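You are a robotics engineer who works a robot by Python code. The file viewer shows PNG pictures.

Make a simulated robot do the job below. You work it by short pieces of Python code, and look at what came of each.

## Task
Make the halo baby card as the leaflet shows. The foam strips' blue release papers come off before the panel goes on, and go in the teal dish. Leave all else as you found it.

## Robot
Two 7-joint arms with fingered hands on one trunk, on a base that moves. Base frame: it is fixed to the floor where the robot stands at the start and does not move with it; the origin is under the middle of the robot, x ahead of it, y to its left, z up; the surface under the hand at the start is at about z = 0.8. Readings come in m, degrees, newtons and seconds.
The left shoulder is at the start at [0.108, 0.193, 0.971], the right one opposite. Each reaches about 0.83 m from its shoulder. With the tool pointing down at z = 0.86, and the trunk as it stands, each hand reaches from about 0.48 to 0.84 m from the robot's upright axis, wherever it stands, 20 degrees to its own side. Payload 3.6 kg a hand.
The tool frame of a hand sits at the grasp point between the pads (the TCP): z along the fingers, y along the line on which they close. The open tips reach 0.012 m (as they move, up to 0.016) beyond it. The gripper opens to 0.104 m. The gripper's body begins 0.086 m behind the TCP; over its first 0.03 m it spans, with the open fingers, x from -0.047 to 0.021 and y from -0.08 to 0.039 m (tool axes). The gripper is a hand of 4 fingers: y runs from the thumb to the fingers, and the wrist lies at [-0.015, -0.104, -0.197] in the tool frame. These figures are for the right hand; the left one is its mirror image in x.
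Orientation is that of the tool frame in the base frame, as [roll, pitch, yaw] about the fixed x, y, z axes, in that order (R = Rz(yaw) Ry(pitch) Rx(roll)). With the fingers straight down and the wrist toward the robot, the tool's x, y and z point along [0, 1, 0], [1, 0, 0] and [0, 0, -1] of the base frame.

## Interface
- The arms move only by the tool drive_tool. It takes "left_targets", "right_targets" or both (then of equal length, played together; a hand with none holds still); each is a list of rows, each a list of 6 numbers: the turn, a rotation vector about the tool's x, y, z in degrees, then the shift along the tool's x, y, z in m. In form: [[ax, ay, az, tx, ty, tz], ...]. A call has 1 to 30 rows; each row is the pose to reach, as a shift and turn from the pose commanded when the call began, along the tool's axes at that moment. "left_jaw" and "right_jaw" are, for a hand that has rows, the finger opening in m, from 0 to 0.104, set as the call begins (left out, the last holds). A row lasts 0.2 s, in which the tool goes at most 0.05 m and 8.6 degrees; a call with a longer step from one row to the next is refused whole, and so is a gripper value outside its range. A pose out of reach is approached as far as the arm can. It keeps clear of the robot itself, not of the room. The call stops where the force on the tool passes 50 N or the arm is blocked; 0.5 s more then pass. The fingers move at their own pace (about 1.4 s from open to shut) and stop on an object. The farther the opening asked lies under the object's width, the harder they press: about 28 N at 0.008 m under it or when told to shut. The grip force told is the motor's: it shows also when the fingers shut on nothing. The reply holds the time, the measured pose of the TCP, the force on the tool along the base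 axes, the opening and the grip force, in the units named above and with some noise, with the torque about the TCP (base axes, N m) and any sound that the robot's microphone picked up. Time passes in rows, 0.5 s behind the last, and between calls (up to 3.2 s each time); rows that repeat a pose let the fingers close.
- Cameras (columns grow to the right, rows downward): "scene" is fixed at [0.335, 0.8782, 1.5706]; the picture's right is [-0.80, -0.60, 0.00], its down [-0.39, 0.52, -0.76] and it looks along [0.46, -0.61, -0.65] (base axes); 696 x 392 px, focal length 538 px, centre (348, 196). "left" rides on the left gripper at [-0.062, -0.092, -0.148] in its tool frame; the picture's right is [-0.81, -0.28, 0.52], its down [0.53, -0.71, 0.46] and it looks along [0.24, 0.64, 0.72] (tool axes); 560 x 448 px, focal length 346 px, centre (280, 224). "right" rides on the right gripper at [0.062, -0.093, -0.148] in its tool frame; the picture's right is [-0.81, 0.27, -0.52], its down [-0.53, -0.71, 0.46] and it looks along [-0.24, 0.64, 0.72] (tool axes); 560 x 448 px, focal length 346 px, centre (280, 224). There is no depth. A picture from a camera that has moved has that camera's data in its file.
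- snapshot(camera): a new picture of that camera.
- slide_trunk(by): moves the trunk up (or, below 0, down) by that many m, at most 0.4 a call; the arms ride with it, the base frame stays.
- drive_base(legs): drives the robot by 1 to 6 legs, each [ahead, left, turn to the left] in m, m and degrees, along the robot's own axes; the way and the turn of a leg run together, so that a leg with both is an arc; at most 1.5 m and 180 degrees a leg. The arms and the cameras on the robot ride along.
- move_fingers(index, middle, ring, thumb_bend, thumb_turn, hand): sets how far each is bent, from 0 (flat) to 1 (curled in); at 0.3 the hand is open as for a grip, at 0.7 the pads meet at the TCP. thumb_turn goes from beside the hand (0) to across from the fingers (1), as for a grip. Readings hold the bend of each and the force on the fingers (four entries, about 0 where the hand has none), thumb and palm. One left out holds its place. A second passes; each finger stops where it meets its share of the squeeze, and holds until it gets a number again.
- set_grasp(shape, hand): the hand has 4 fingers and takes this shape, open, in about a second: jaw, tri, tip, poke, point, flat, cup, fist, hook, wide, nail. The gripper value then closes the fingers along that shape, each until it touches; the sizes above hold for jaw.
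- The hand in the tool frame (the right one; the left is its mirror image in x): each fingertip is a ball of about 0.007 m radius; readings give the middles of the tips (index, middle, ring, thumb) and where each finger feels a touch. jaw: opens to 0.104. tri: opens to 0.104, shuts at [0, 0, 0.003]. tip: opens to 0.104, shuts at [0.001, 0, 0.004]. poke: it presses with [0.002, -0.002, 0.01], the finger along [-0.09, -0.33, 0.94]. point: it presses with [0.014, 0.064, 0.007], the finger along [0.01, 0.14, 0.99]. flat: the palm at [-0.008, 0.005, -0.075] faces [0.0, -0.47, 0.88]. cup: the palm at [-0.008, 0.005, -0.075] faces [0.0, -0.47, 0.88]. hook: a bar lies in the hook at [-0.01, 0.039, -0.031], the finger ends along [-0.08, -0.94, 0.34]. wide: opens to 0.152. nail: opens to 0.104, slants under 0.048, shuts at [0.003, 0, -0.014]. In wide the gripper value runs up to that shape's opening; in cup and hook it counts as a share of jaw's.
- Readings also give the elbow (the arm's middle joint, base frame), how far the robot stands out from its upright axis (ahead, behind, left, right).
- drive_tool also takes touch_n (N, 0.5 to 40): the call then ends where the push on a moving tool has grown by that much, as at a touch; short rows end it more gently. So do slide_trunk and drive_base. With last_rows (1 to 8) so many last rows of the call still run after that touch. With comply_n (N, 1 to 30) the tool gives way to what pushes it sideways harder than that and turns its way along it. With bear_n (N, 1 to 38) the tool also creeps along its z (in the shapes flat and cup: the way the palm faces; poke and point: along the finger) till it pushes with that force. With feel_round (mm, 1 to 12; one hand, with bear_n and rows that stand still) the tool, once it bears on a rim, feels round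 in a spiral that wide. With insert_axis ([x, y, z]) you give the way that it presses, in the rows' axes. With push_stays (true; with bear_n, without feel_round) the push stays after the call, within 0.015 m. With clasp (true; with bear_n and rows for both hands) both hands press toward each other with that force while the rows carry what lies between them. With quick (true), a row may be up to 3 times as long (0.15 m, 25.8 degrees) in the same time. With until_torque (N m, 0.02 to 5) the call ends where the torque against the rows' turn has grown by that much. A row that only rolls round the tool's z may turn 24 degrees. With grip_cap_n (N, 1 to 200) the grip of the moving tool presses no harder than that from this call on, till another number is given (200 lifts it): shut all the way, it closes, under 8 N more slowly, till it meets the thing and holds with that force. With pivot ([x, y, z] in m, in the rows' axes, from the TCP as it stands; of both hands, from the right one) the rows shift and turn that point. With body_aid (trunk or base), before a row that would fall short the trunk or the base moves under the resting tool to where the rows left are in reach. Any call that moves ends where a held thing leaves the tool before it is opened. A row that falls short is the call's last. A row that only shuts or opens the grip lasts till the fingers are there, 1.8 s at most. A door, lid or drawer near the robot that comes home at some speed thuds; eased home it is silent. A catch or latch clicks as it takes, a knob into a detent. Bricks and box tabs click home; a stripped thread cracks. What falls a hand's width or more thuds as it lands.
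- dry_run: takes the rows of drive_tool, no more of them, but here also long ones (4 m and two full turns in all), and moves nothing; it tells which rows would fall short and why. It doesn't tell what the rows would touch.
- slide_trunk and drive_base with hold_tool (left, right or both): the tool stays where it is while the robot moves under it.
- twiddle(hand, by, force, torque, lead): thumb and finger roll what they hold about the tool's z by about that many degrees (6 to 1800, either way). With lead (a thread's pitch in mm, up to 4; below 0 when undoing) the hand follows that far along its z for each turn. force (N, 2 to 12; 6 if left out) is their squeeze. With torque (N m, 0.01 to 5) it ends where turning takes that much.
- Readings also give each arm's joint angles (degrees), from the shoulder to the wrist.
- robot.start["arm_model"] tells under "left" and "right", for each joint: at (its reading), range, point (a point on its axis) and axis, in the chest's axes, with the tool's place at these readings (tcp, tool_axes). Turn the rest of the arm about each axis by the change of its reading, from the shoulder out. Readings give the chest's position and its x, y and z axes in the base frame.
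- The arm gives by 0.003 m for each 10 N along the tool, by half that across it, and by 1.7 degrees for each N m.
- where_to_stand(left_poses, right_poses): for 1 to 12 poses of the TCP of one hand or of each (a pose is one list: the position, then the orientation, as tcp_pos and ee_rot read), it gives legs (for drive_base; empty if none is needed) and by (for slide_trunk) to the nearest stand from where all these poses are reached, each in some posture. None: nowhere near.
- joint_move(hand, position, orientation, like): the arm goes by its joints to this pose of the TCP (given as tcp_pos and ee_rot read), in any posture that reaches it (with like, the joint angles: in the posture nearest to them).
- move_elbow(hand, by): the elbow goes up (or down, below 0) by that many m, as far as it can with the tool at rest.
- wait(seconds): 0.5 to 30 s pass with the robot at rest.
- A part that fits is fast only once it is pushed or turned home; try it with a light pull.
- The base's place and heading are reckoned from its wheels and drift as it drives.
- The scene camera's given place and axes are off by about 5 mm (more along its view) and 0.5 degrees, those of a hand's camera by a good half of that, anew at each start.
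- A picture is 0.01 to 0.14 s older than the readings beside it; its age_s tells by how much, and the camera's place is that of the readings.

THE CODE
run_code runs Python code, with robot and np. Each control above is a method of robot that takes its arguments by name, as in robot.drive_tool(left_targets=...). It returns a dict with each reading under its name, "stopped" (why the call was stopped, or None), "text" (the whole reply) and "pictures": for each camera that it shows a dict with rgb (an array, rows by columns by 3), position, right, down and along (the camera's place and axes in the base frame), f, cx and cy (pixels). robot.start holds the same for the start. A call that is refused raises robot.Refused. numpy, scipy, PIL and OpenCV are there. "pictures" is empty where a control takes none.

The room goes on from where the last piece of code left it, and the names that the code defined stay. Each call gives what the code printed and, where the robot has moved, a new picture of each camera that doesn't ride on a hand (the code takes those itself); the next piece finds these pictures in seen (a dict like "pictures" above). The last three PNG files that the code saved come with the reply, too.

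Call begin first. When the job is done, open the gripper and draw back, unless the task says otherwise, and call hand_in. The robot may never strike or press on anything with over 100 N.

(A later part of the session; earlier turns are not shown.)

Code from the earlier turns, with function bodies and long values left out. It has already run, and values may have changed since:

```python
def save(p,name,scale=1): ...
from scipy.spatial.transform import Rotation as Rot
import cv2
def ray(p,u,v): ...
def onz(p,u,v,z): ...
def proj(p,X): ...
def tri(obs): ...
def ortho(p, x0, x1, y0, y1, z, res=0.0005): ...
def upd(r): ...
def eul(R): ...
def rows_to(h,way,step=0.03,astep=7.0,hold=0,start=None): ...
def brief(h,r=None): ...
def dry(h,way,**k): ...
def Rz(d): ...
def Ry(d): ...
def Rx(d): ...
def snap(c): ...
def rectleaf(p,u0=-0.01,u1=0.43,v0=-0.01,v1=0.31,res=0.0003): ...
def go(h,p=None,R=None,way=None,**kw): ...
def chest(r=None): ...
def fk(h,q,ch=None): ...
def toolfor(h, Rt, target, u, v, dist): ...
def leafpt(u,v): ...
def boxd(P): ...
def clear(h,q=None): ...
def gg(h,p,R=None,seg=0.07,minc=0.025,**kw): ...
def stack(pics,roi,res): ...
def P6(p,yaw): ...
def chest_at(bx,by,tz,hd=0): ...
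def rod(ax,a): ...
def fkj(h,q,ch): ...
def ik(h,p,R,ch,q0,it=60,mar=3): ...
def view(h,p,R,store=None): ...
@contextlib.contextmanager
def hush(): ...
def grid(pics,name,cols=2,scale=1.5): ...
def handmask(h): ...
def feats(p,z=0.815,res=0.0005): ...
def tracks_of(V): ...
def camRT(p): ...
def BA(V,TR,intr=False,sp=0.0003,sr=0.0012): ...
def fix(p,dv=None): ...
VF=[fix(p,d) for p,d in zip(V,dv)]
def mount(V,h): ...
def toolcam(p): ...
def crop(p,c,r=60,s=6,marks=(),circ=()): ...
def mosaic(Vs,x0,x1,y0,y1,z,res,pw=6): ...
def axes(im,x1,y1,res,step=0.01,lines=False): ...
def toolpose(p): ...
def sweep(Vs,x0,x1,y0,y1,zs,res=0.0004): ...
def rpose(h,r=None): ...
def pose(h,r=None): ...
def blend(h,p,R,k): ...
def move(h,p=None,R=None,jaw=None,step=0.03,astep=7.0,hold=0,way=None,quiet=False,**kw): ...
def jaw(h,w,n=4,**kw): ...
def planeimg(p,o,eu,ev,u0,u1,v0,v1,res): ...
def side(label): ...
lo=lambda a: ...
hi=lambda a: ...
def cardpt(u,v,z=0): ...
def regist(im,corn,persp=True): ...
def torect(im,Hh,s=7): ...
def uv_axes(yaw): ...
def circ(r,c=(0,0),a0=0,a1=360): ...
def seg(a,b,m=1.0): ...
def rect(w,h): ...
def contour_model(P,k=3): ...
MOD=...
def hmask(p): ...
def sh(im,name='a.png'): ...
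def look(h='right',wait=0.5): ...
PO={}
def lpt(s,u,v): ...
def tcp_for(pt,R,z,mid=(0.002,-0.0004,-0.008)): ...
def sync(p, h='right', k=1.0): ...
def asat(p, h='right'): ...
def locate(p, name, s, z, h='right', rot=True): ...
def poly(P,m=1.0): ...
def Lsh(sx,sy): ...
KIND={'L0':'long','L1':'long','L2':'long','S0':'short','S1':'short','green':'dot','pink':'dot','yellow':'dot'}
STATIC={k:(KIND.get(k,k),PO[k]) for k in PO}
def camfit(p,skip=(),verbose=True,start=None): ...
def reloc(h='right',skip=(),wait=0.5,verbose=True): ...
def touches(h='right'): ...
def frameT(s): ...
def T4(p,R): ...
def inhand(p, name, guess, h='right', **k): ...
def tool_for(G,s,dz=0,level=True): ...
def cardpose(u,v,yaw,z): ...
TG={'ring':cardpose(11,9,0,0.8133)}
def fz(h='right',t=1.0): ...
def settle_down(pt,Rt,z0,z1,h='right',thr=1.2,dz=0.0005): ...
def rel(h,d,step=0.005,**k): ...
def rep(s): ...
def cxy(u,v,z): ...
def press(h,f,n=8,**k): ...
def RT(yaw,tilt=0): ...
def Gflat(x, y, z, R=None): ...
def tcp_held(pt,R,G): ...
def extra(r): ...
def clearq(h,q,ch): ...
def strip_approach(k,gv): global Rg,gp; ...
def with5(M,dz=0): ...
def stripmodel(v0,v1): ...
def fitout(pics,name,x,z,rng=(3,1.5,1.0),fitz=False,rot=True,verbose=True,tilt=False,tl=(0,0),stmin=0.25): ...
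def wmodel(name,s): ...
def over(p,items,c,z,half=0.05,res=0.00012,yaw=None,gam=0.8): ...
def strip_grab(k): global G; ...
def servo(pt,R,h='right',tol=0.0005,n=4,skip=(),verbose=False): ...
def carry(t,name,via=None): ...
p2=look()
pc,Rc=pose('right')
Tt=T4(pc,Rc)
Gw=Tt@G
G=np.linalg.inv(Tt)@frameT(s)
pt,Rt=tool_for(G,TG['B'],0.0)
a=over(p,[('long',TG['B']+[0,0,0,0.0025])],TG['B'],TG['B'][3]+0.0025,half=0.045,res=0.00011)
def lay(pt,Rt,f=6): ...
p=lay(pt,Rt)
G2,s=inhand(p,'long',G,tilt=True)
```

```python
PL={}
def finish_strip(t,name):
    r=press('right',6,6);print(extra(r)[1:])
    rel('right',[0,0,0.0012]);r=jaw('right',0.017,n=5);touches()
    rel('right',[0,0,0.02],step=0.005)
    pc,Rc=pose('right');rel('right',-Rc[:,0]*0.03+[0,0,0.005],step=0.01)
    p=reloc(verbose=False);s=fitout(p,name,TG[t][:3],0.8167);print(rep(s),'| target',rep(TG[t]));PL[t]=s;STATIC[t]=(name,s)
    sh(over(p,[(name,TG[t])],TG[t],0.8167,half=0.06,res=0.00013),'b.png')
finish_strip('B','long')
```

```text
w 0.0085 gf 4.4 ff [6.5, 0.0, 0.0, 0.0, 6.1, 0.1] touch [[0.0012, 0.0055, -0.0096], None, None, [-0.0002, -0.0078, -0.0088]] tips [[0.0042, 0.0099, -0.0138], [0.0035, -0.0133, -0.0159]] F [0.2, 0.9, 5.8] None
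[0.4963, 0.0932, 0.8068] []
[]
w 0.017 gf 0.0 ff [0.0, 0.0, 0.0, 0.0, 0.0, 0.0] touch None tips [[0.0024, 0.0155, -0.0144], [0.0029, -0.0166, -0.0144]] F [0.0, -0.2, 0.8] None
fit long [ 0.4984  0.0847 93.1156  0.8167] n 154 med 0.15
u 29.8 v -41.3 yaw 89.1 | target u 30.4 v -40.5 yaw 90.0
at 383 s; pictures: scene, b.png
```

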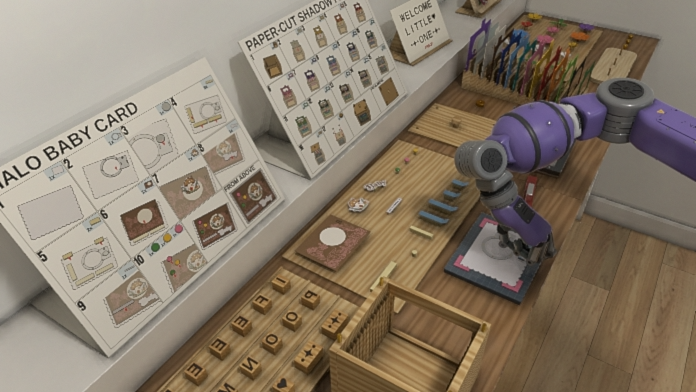

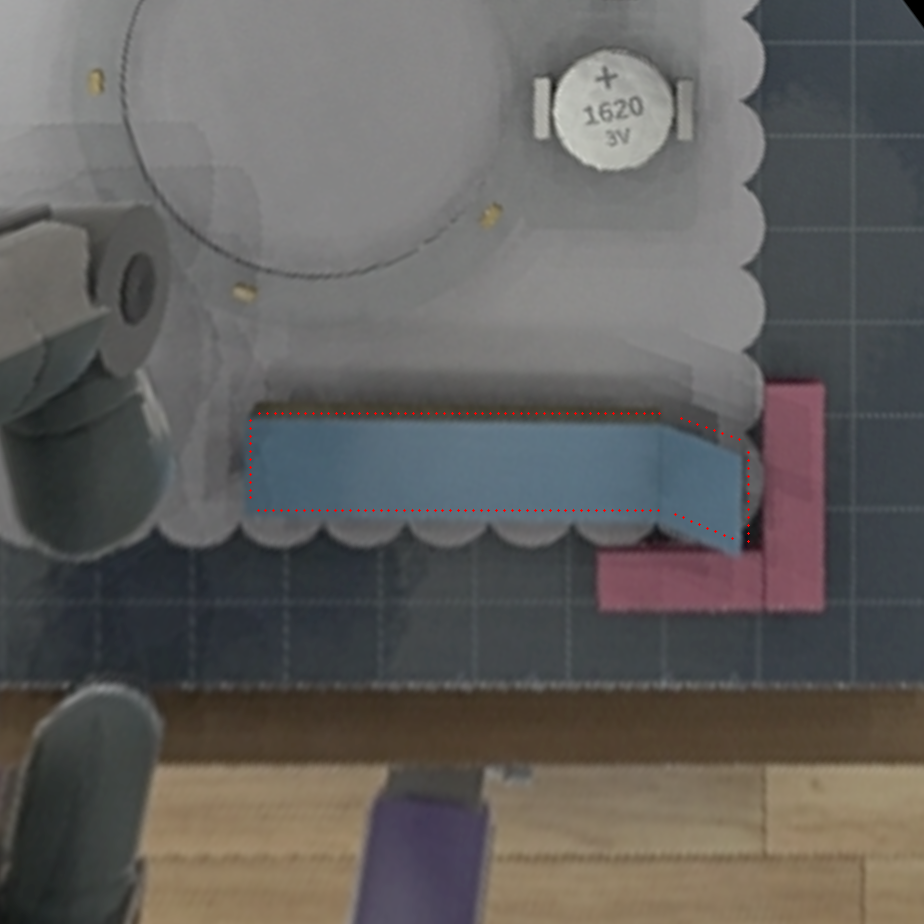

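```python
def carry(t,name):
    global G
    pt,Rt=tool_for(G,TG[t],0.0)
    rel('right',[0,0,0.025],step=0.01)
    assert gg('right',pt+[0,0,0.04],Rt,seg=0.12,step=0.02)
    move('right',pt+[0,0,0.015],Rt,step=0.008,quiet=True);p=reloc(verbose=False);touches()
    Ga,s=inhand(p,name,G,tilt=True);print(rep(s));s[4]*=0.5
    if name=='short': s[5]*=0.5;Ga,s=inhand(p,name,Ga,tl=(s[4],s[5]),tilt='x')
    G=np.linalg.inv(T4(*pose('right')))@frameT(s);pt,Rt=tool_for(G,TG[t],0.0);print(pt,eul(Rt))
    p=servo(pt+[0,0,0.003],Rt);G2,s=inhand(p,name,G,tilt=True);print(rep(s),'| target',rep(TG[t]))
    sh(over(p,[(name,TG[t]+[0,0,0,0.003])],TG[t],TG[t][3]+0.003,half=0.05,res=0.00011),'b.png');return pt,Rt
rel('right',[0,0,0.02],step=0.01)
p=strip_approach('L1',2)
strip_grab('L1')
pt,Rt=carry('A','long')
```

```text
right pos [0.6981, 0.1157, 0.8502] rot [178.8, 0.0, -175.9] F [0.0, 0.7, -0.2] w 0.0179 gf 0.1 ff [0.1, 0.0, 0.0, 0.0, 0.0, 0.1] el [0.4475, -0.0917, 1.0566] stop None
clear 0.265
fit long [0.6929 0.1133 4.3008 0.8197] n 97 med 0.41
moved [ 0.0002  0.      0.178  -0.0001]
servo err mm [-0.54 -0.21  0.33] its 3
w 0.0199 gf 0.0 ff [0.1, 0.1, 0.0, 0.1, 0.0, 0.0] touch None tips [[0.0023, 0.0175, -0.0145], [0.0025, -0.0164, -0.0159]] F [-0.2, 0.3, 0.1] None
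w 0.007 gf 4.5 ff [4.5, 0.1, 0.0, 0.0, 4.4, 0.1] touch [[-0.0009, 0.0055, -0.0067], None, None, [-0.0008, -0.0082, -0.0077]] tips [[0.0038, 0.01, -0.0132], [0.0031, -0.013, -0.0148]] F [0.4, -0.2, 3.4] None
w 0.0069 gf 4.1 ff [3.7, 0.0, 0.0, 0.1, 3.8, 0.1] touch [[-0.0007, 0.005, -0.0075], None, None, [-0.0015, -0.0077, -0.0077]] tips [[0.0038, 0.01, -0.0132], [0.0028, -0.0137, -0.015]] F [0.5, -0.2, -0.6] None
fit long [0.693  0.1128 4.6897 0.8398] n 90 med 0.31
shift in hand mm [-0.2 -0.5 -0. ] dyaw 0.6
fit long [ 0.6926  0.111   4.624   0.8421 -0.0191 -0.0132] n 90 med 0.17
right pos [0.4923, 0.1484, 0.8487] rot [179.1, -0.1, -86.5] F [0.3, -0.5, 0.8] w 0.0069 gf 4.0 ff [3.8, 0.0, 0.0, 0.0, 3.8, 0.1] el [0.4549, -0.0779, 1.0608] stop None
clear 0.146
w 0.0069 gf 3.8 ff [4.2, 0.0, 0.1, 0.0, 4.2, 0.1] touch [[-0.0005, 0.0052, -0.008], None, None, [0.0002, -0.0083, -0.0086]] tips [[0.0038, 0.01, -0.0132], [0.0032, -0.0134, -0.0149]] F [0.1, -0.5, -0.2] None
fit long [  0.4957   0.1252 108.7149   0.8328  -0.2704  -0.8587] n 95 med 0.22
u -10.8 v -41.1 yaw 104.7
[0.5014 0.1666 0.8263] [ 173.5587   40.543  -106.0707]
servo err mm [-0.98 -0.04 -0.34] its 3
fit long [ 0.4891  0.1733 83.7489  0.8194 -0.1718  0.6434] n 95 med 0.14
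u -59.2 v -44.3 yaw 79.7 | target u -29.6 v -40.5 yaw 90.0
at 415 s; pictures: scene, a.png, b.png
```

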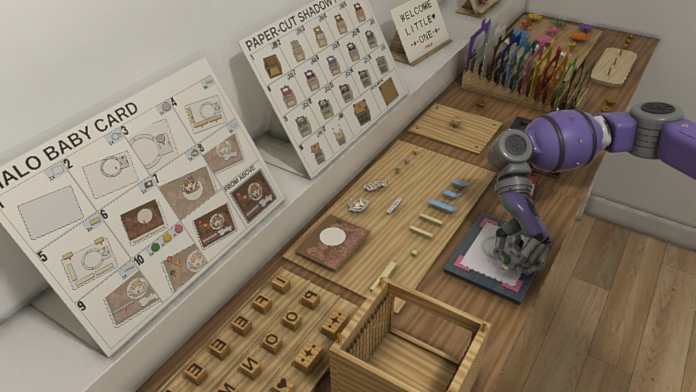

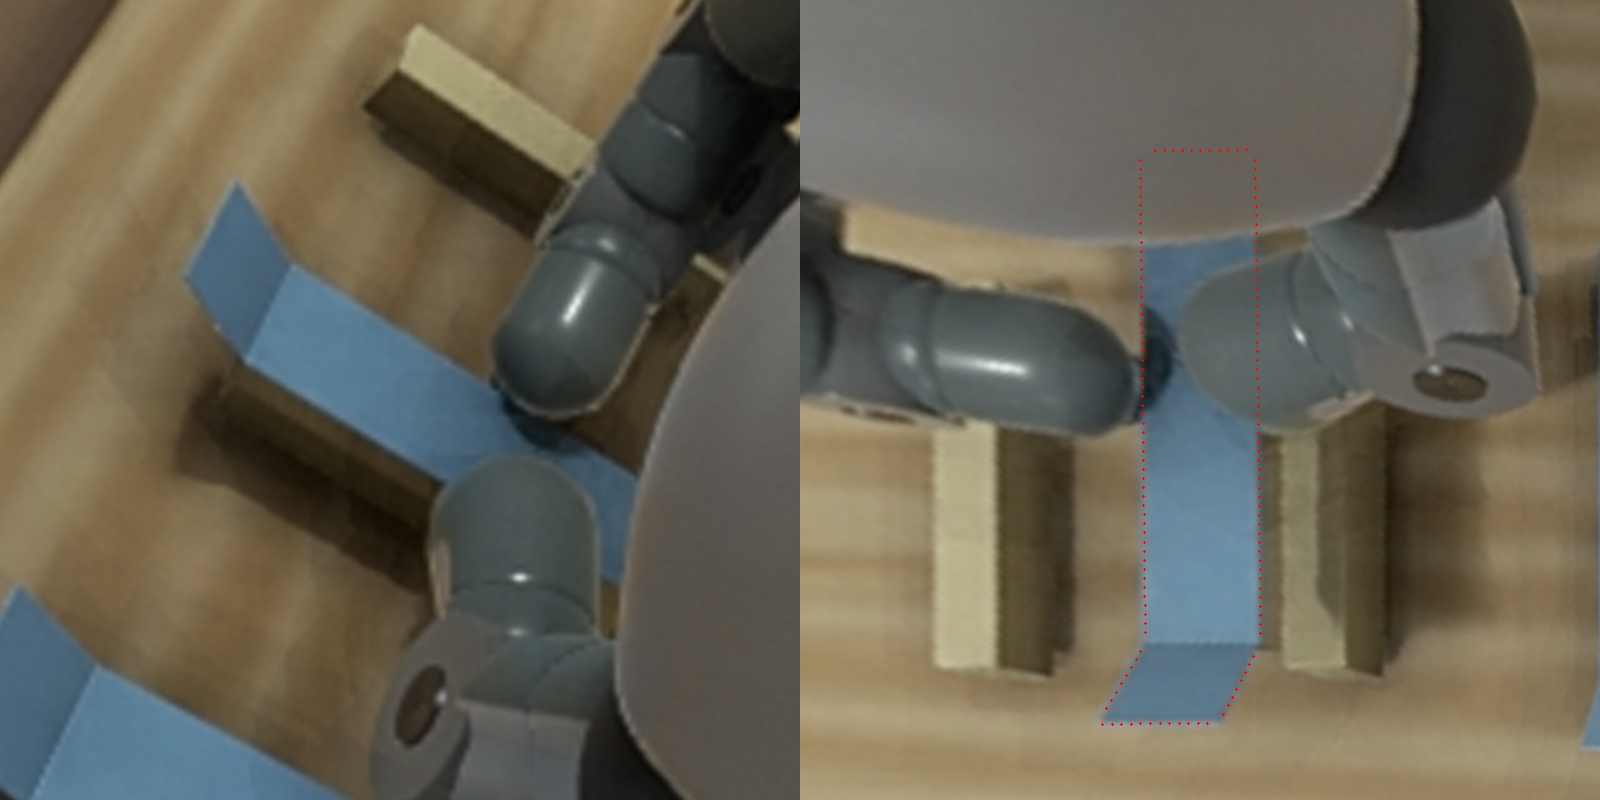

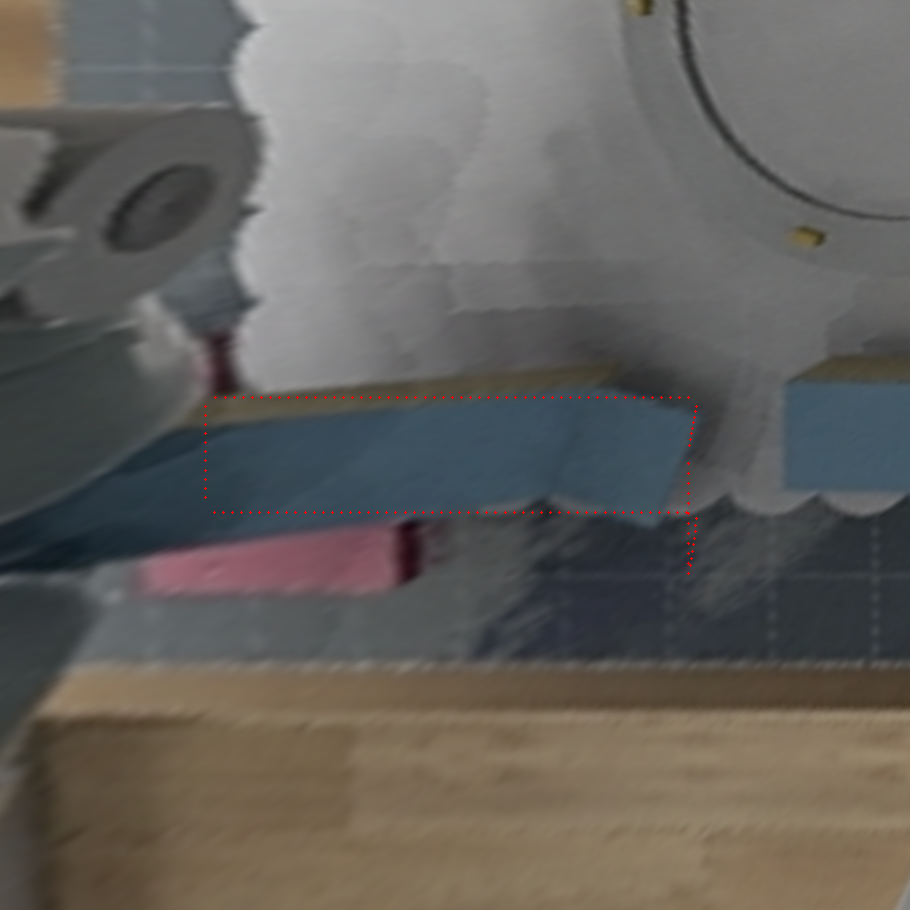

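```python
touches();a=crop(look(),(255,270),80,5)
for i in range(3): rel('right',[0,0,0.002]);touches()
rel('right',[0,0,0.04],step=0.008)
Rl=RT(184,1.0);gg('right',[0.4923,0.165,0.86],Rl,step=0.02)
touches();p=reloc();b=crop(p,(255,270),80,5)
G0=np.linalg.inv(T4([0.6962,0.1150,0.8117],RT(94.1,1.0)))@frameT(PO['L1'])
G,s=inhand(p,'long',Gflat(0.0055,-0.0018,-0.0082)@T4([0,0,0],Rz(-90)));print(G)
grid([a,b],'a.png',2,1);sh(over(asat(p),[('long',s)],s,s[3],half=0.05,res=0.00011),'b.png')
```

```text
w 0.0069 gf 4.2 ff [5.0, 0.1, 0.0, 0.0, 4.9, 0.0] touch [[-0.0008, 0.0044, -0.008], None, None, [-0.001, -0.0083, -0.0083]] tips [[0.0038, 0.01, -0.0132], [0.0032, -0.0134, -0.0149]] F [0.9, 0.0, 0.3] None
w 0.0069 gf 3.7 ff [5.0, 0.1, 0.1, 0.0, 4.9, 0.0] touch [[-0.0012, 0.0061, -0.0081], None, None, [-0.0016, -0.0084, -0.008]] tips [[0.0038, 0.01, -0.0132], [0.0032, -0.0134, -0.0149]] F [0.4, 0.3, -0.3] None
w 0.0069 gf 4.4 ff [4.9, 0.0, 0.0, 0.0, 4.8, 0.1] touch [[-0.0013, 0.0048, -0.0084], None, None, [-0.0015, -0.0076, -0.008]] tips [[0.0038, 0.01, -0.0132], [0.0032, -0.0134, -0.0149]] F [-1.3, -0.2, 1.0] None
w 0.0069 gf 4.1 ff [5.0, 0.0, 0.0, 0.0, 4.9, 0.1] touch [[-0.0006, 0.0046, -0.0087], None, None, [-0.0007, -0.0075, -0.0085]] tips [[0.0038, 0.01, -0.0132], [0.0032, -0.0134, -0.0149]] F [-0.6, -0.3, -0.3] None
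right pos [0.4929, 0.1657, 0.8599] rot [178.6, 0.1, -86.0] F [-0.3, -0.2, -0.8] w 0.0069 gf 4.2 ff [4.6, 0.0, 0.1, 0.0, 4.7, 0.0] el [0.4582, -0.0636, 1.0704] stop None
clear 0.137
w 0.0069 gf 4.2 ff [4.6, 0.0, 0.1, 0.0, 4.7, 0.0] touch [[-0.001, 0.0053, -0.0075], None, None, [-0.0007, -0.0073, -0.0083]] tips [[0.0038, 0.01, -0.0132], [0.0032, -0.0134, -0.0149]] F [-0.3, -0.2, -0.8] None
camfit n 773 d [ 0.04 -0.67  0.27  1.76  1.06  0.33] sd [0.24 0.25 0.2 ] tool [0.4935 0.1648 0.8596] cmd [0.4923 0.165  0.86  ]
fit long [ 0.4955  0.1609 91.3436  0.8677] n 88 med 0.31
[[ 0.0464 -0.9989 -0.0026  0.004 ]
 [-0.9987 -0.0464  0.0195 -0.0016]
 [-0.0196  0.0017 -0.9998 -0.0082]
 [ 0.      0.      0.      1.    ]]
at 422 s; pictures: scene, a.png, b.png
```

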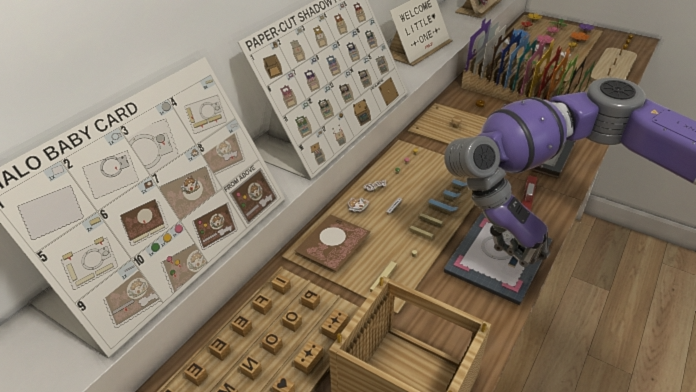

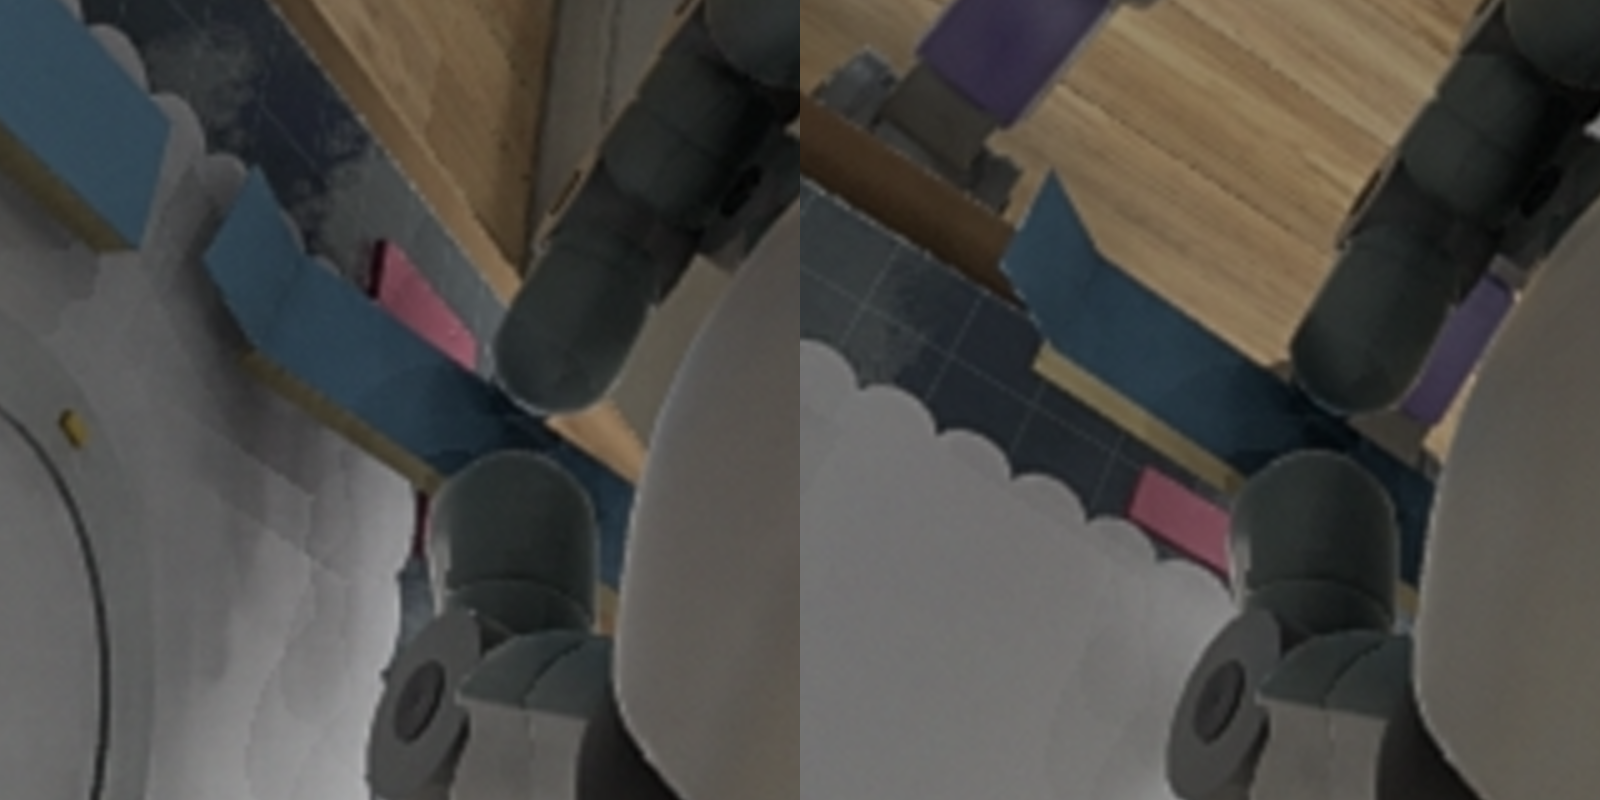

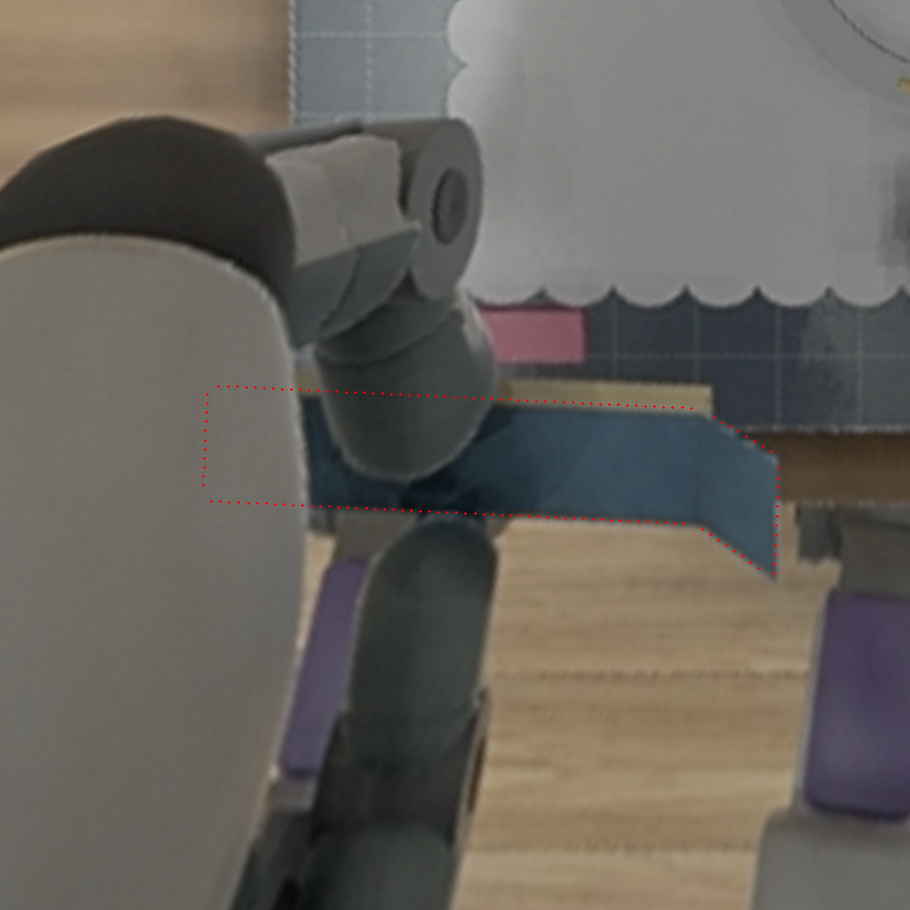

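```python
G1,s1=inhand(p,'long',G,tilt=True);G2,s2=inhand(p,'long',G,tilt='v')
def sane(Rt,yaw):
    d=np.degrees(np.linalg.norm(Rot.from_matrix(RT(yaw,1).T@Rt).as_rotvec()));print('off nominal %.1f deg'%d);assert d<9
s=(s1+s2)/2;G=np.linalg.inv(T4(*pose('right')))@frameT(s);print(s)
def hover(t,name,yaw,dz=0.003):
    pt,Rt=tool_for(G,TG[t],0.0);print(pt,eul(Rt));sane(Rt,yaw);assert np.linalg.norm(pt-np.array([*TG[t][:2],TG[t][3]-0.008]))<0.02
    assert gg('right',pt+[0,0,0.03],Rt,seg=0.12,step=0.02)
    move('right',pt+[0,0,0.012],Rt,step=0.008,quiet=True);reloc(verbose=False)
    p=servo(pt+[0,0,dz],Rt);touches()
    sh(over(p,[(name,TG[t]+[0,0,0,dz])],TG[t],TG[t][3]+dz,half=0.05,res=0.00011),'b.png');return pt,Rt
pt,Rt=hover('A','long',184)
```

```text
fit long [ 0.4952  0.1611 90.6647  0.8677  0.0839  0.0259] n 85 med 0.16
fit long [ 0.4951  0.1615 88.843   0.8677  0.      0.0765] n 85 med 0.43
[ 0.4951  0.1613 89.7539  0.8677  0.0419  0.0512]
[0.4928 0.1469 0.8085] [176.2702  -2.5968 -81.708 ]
off nominal 5.7 deg
right pos [0.491, 0.1474, 0.8392] rot [176.1, -2.8, -81.6] F [-0.4, -0.5, 0.0] w 0.0067 gf 4.1 ff [3.8, 0.1, 0.0, 0.1, 3.8, 0.0] el [0.4588, -0.0614, 1.0644] stop None
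clear 0.125
servo err mm [-0.26  0.5  -0.18] its 2
w 0.0072 gf 3.9 ff [4.7, 0.0, 0.0, 0.0, 4.5, 0.0] touch [[-0.0013, 0.0053, -0.0082], None, None, [-0.0011, -0.0077, -0.0087]] tips [[0.0038, 0.01, -0.0132], [0.0038, -0.0128, -0.0153]] F [-0.4, 0.3, 0.2] None
at 427 s; pictures: scene, b.png
```

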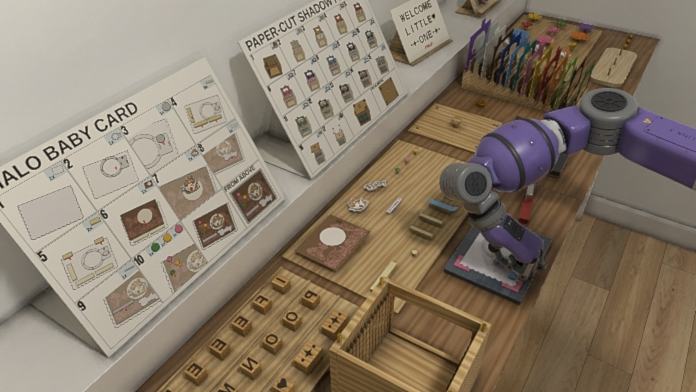

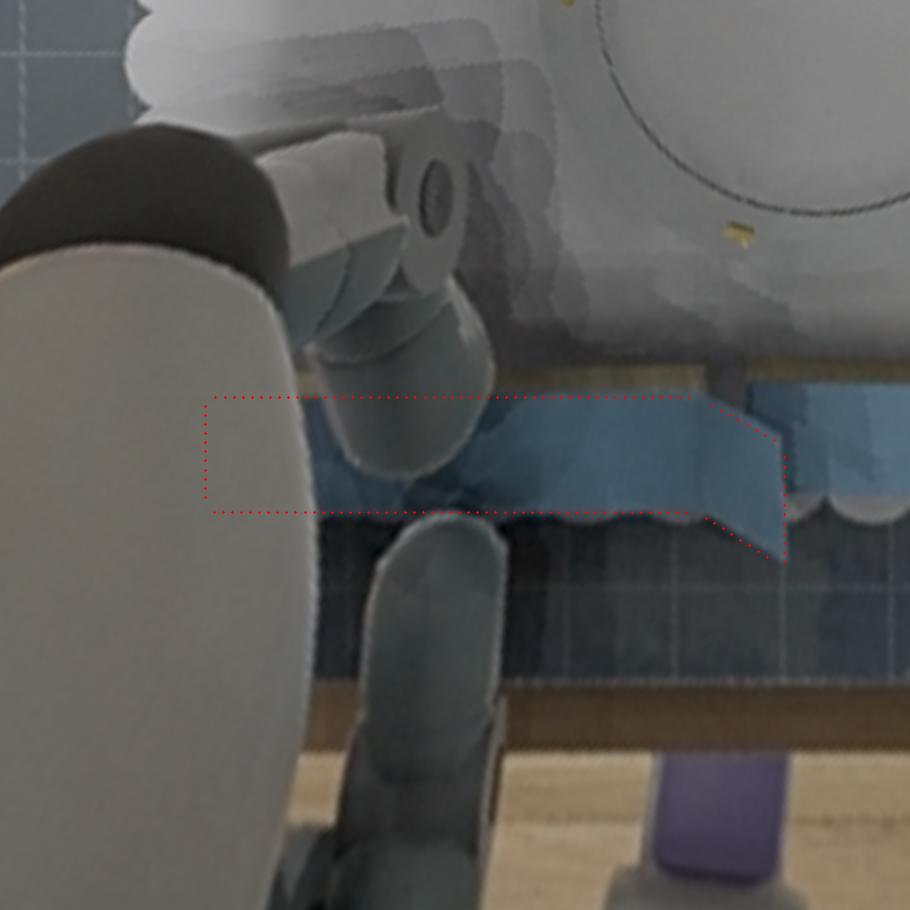

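```python
s=np.array([0.4954,0.1610,91.5,0.8677,0.03,0.0]);G=np.linalg.inv(T4([0.4935,0.1648,0.8596],RT(184,1.1)))@frameT(s)
pt,Rt=tool_for(G,TG['A'],0.0);print(pt,eul(Rt));sane(Rt,184)
move('right',pt+[0,0,0.005],Rt,quiet=True);p=servo(pt+[0,0,0.003],Rt);touches()
sh(over(p,[('long',TG['A']+[0,0,0,0.003])],TG['A'],TG['A'][3]+0.003,half=0.05,res=0.00011),'b.png')
```

```text
[0.4927 0.1477 0.8087] [177.1833   0.0749 -83.4511]
off nominal 3.1 deg
servo err mm [-0.02  0.37  0.03] its 3
w 0.0072 gf 3.9 ff [4.5, 0.0, 0.0, 0.0, 4.5, 0.0] touch [[-0.001, 0.0054, -0.0077], None, None, [-0.0011, -0.0081, -0.0069]] tips [[0.0038, 0.01, -0.0132], [0.0038, -0.0128, -0.0153]] F [-0.1, -0.7, -0.2] None
at 432 s; pictures: scene, b.png
```

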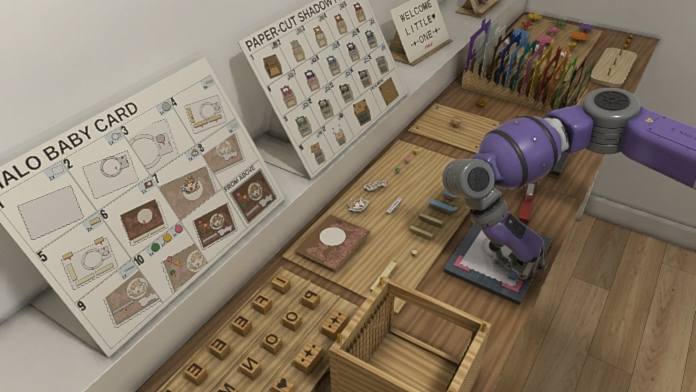

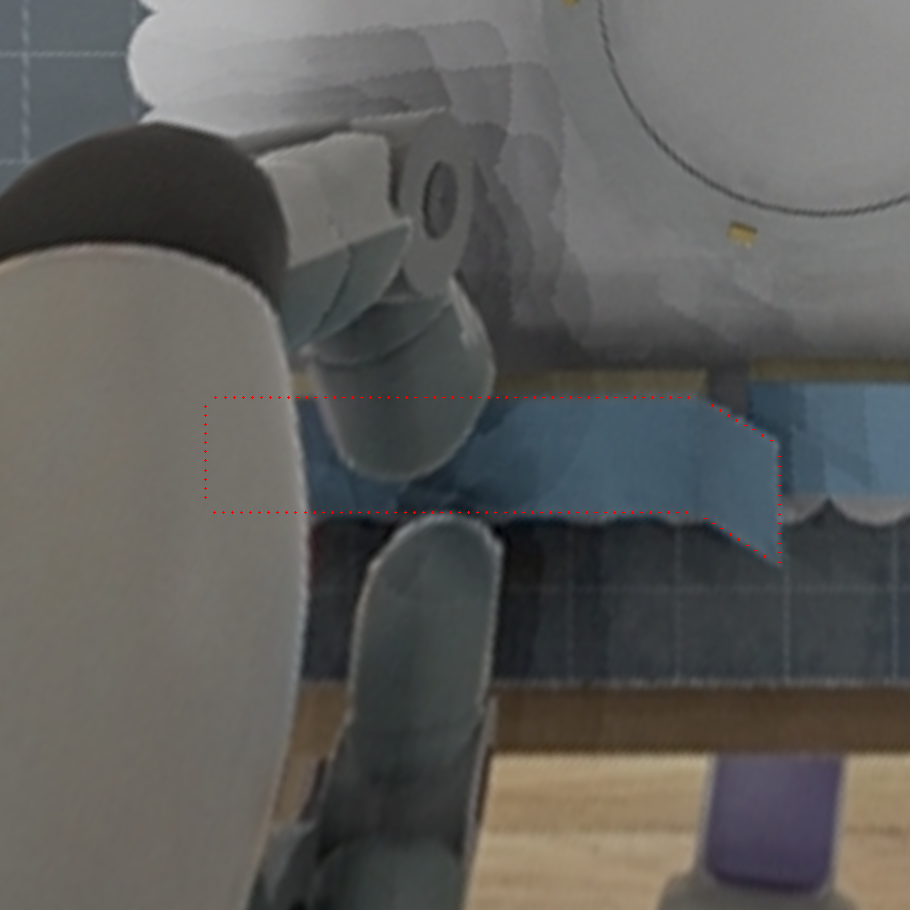

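```python
p=lay(pt,Rt);sh(over(p,[('long',TG['A'])],TG['A'],TG['A'][3],half=0.045,res=0.00013),'a.png')
finish_strip('A','long')
```

```text
z 0.8109 [-0.2, 0.1, -0.3] [4.6, 0.1, 0.1, 0.1, 4.5, 0.1] []
z 0.8101 [-0.6, -0.1, -0.2] [4.6, 0.1, 0.1, 0.0, 4.5, 0.0] []
z 0.8093 [0.2, -0.5, 0.4] [4.7, 0.1, 0.0, 0.0, 4.8, 0.0] []
z 0.8085 [0.6, 0.0, 0.8] [5.3, 0.0, 0.1, 0.0, 5.3, 0.1] []
z 0.8077 [-0.8, 0.2, 2.3] [5.4, 0.0, 0.0, 0.1, 5.4, 0.1] []
z 0.8069 [0.0, 0.0, 2.5] [5.8, 0.1, 0.0, 0.1, 6.0, 0.1] []
camfit n 743 d [-1.   -0.18 -0.21  1.33  1.04  1.28] sd [0.16 0.19 0.17] tool [0.4922 0.1475 0.8083] cmd [0.4927 0.1481 0.8069]
w 0.0083 gf 4.4 ff [8.4, 0.1, 0.1, 0.1, 8.0, 0.0] touch [[0.0014, 0.0054, -0.0096], None, None, [0.0, -0.0088, -0.0086]] tips [[0.0042, 0.0094, -0.0138], [0.0026, -0.0124, -0.0164]] F [0.8, -0.1, 6.6] None
[0.4906, 0.1474, 0.8074] []
[]
w 0.0172 gf 0.1 ff [0.0, 0.0, 0.1, 0.0, 0.0, 0.1] touch None tips [[0.003, 0.0157, -0.0135], [0.0031, -0.0158, -0.0152]] F [-0.4, 0.8, -0.5] None
fit long [ 0.4942  0.1427 96.4199  0.8167] n 133 med 0.21
u -28.3 v -41.4 yaw 92.4 | target u -29.6 v -40.5 yaw 90.0
at 441 s; pictures: scene, a.png, b.png
```

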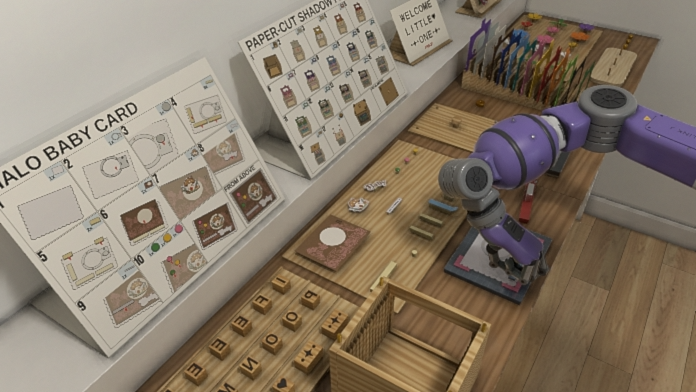

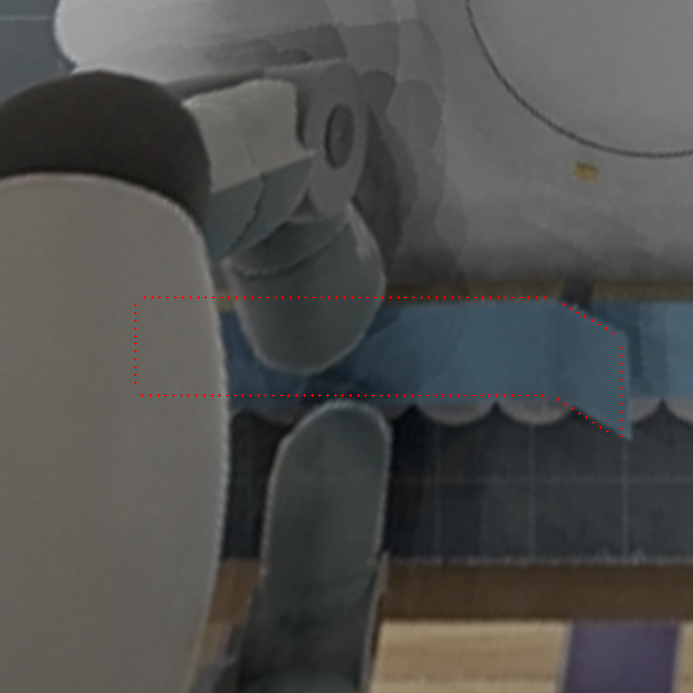

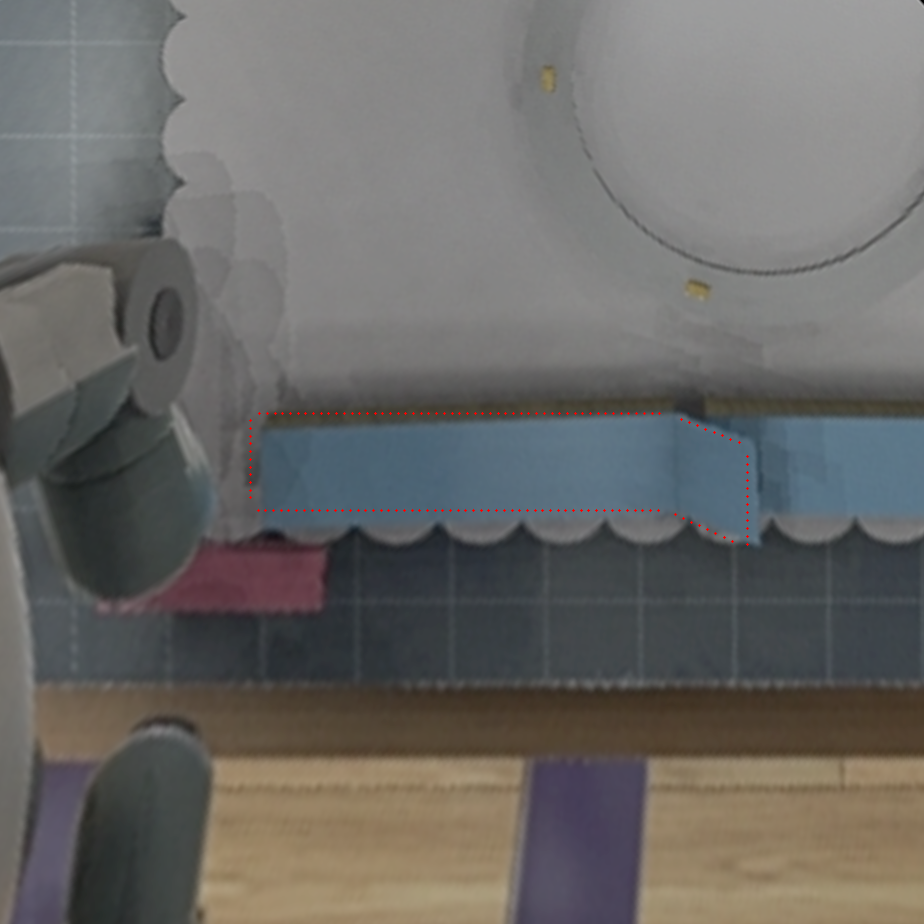

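```python
def strip_grab(k):
    global G
    pc,Rc=pose('right');G0=np.linalg.inv(T4(pc,Rc))@frameT(PO[k])
    jaw('right',0.0,n=8,grip_cap_n=4);touches();p=look(wait=0);a=crop(p,(255,270),80,5)
    STATIC.pop(k,None)
    rel('right',[0,0,0.02],step=0.004);rel('right',[0,0,0.02],step=0.01);touches();p=look(wait=1.5)
    Ga,s=inhand(p,KIND[k],G0);print('shift in hand mm',((Ga-G0)[:3,3]*1000).round(1),'dyaw %.1f'%(s[2]-PO[k][2]))
    assert abs(s[2]-PO[k][2])<6 and np.abs((Ga-G0)[:3,3]).max()<0.003
    s[2]=PO[k][2]+0.4
    s=fitout(asat(p),KIND[k],s[:3],s[3],rot=False,tilt='v',rng=(1.5,1));assert abs(s[5])<0.12
    G=np.linalg.inv(T4(*pose('right')))@frameT(s)
    grid([a,cv2.resize(over(asat(p),[(KIND[k],s)],s,s[3],half=0.044,res=0.00011),(800,800))],'a.png',2,1)
rel('right',[0,0,0.025],step=0.01)
p=strip_approach('L2',9)
strip_grab('L2')
pt,Rt=hover('C','long',94)
```

```text
right pos [0.7099, 0.0718, 0.85] rot [178.7, 0.0, -175.7] F [0.1, -0.1, 0.5] w 0.0172 gf 0.0 ff [0.0, 0.1, 0.1, 0.0, 0.0, 0.0] el [0.4467, -0.0881, 1.0588] stop None
clear 0.312
fit long [0.696  0.0684 4.2569 0.8197] n 112 med 0.39
moved [-0.     -0.      0.1524  0.    ]
servo err mm [-0.25  0.49  0.13] its 1
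w 0.0188 gf 0.2 ff [0.0, 0.1, 0.0, 0.0, 0.0, 0.0] touch None tips [[0.0026, 0.0175, -0.0123], [0.0031, -0.018, -0.0153]] F [-0.1, -0.1, -0.1] None
w 0.006 gf 3.7 ff [5.0, 0.0, 0.0, 0.0, 5.5, 0.0] touch [[-0.0002, 0.0042, -0.007], None, None, [-0.0008, -0.008, -0.007]] tips [[0.0037, 0.0094, -0.0136], [0.0032, -0.0141, -0.0152]] F [0.3, -0.2, 1.7] None
w 0.0057 gf 3.6 ff [4.4, 0.1, 0.0, 0.0, 4.4, 0.1] touch [[0.0001, 0.0041, -0.0063], None, None, [-0.0004, -0.0093, -0.0068]] tips [[0.0036, 0.01, -0.0117], [0.0032, -0.0141, -0.0152]] F [0.5, -0.5, -0.4] None
fit long [0.6957 0.0674 4.9309 0.8597] n 107 med 0.34
shift in hand mm [ 0.5 -1.  -0. ] dyaw 0.8
fit long [0.6957 0.0674 4.5044 0.8597 0.     0.0078] n 106 med 0.31
[0.5456 0.1759 0.8085] [ 178.9701   -0.4453 -176.1891]
off nominal 0.5 deg
right pos [0.545, 0.1781, 0.8382] rot [179.0, -0.3, -176.2] F [-0.3, 0.1, -0.7] w 0.0041 gf 4.1 ff [4.1, 0.0, 0.1, 0.1, 3.9, 0.0] el [0.4042, -0.1618, 1.0821] stop None
clear 0.193
servo err mm [ 0.12 -0.63 -0.38] its 3
w 0.0055 gf 3.9 ff [4.6, 0.0, 0.0, 0.0, 4.5, 0.0] touch [[0.0001, 0.0045, -0.0074], None, None, [-0.0011, -0.0081, -0.0072]] tips [[0.0037, 0.009, -0.0117], [0.0031, -0.014, -0.0151]] F [0.0, -0.1, -0.3] None
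at 469 s; pictures: scene, a.png, b.png
```

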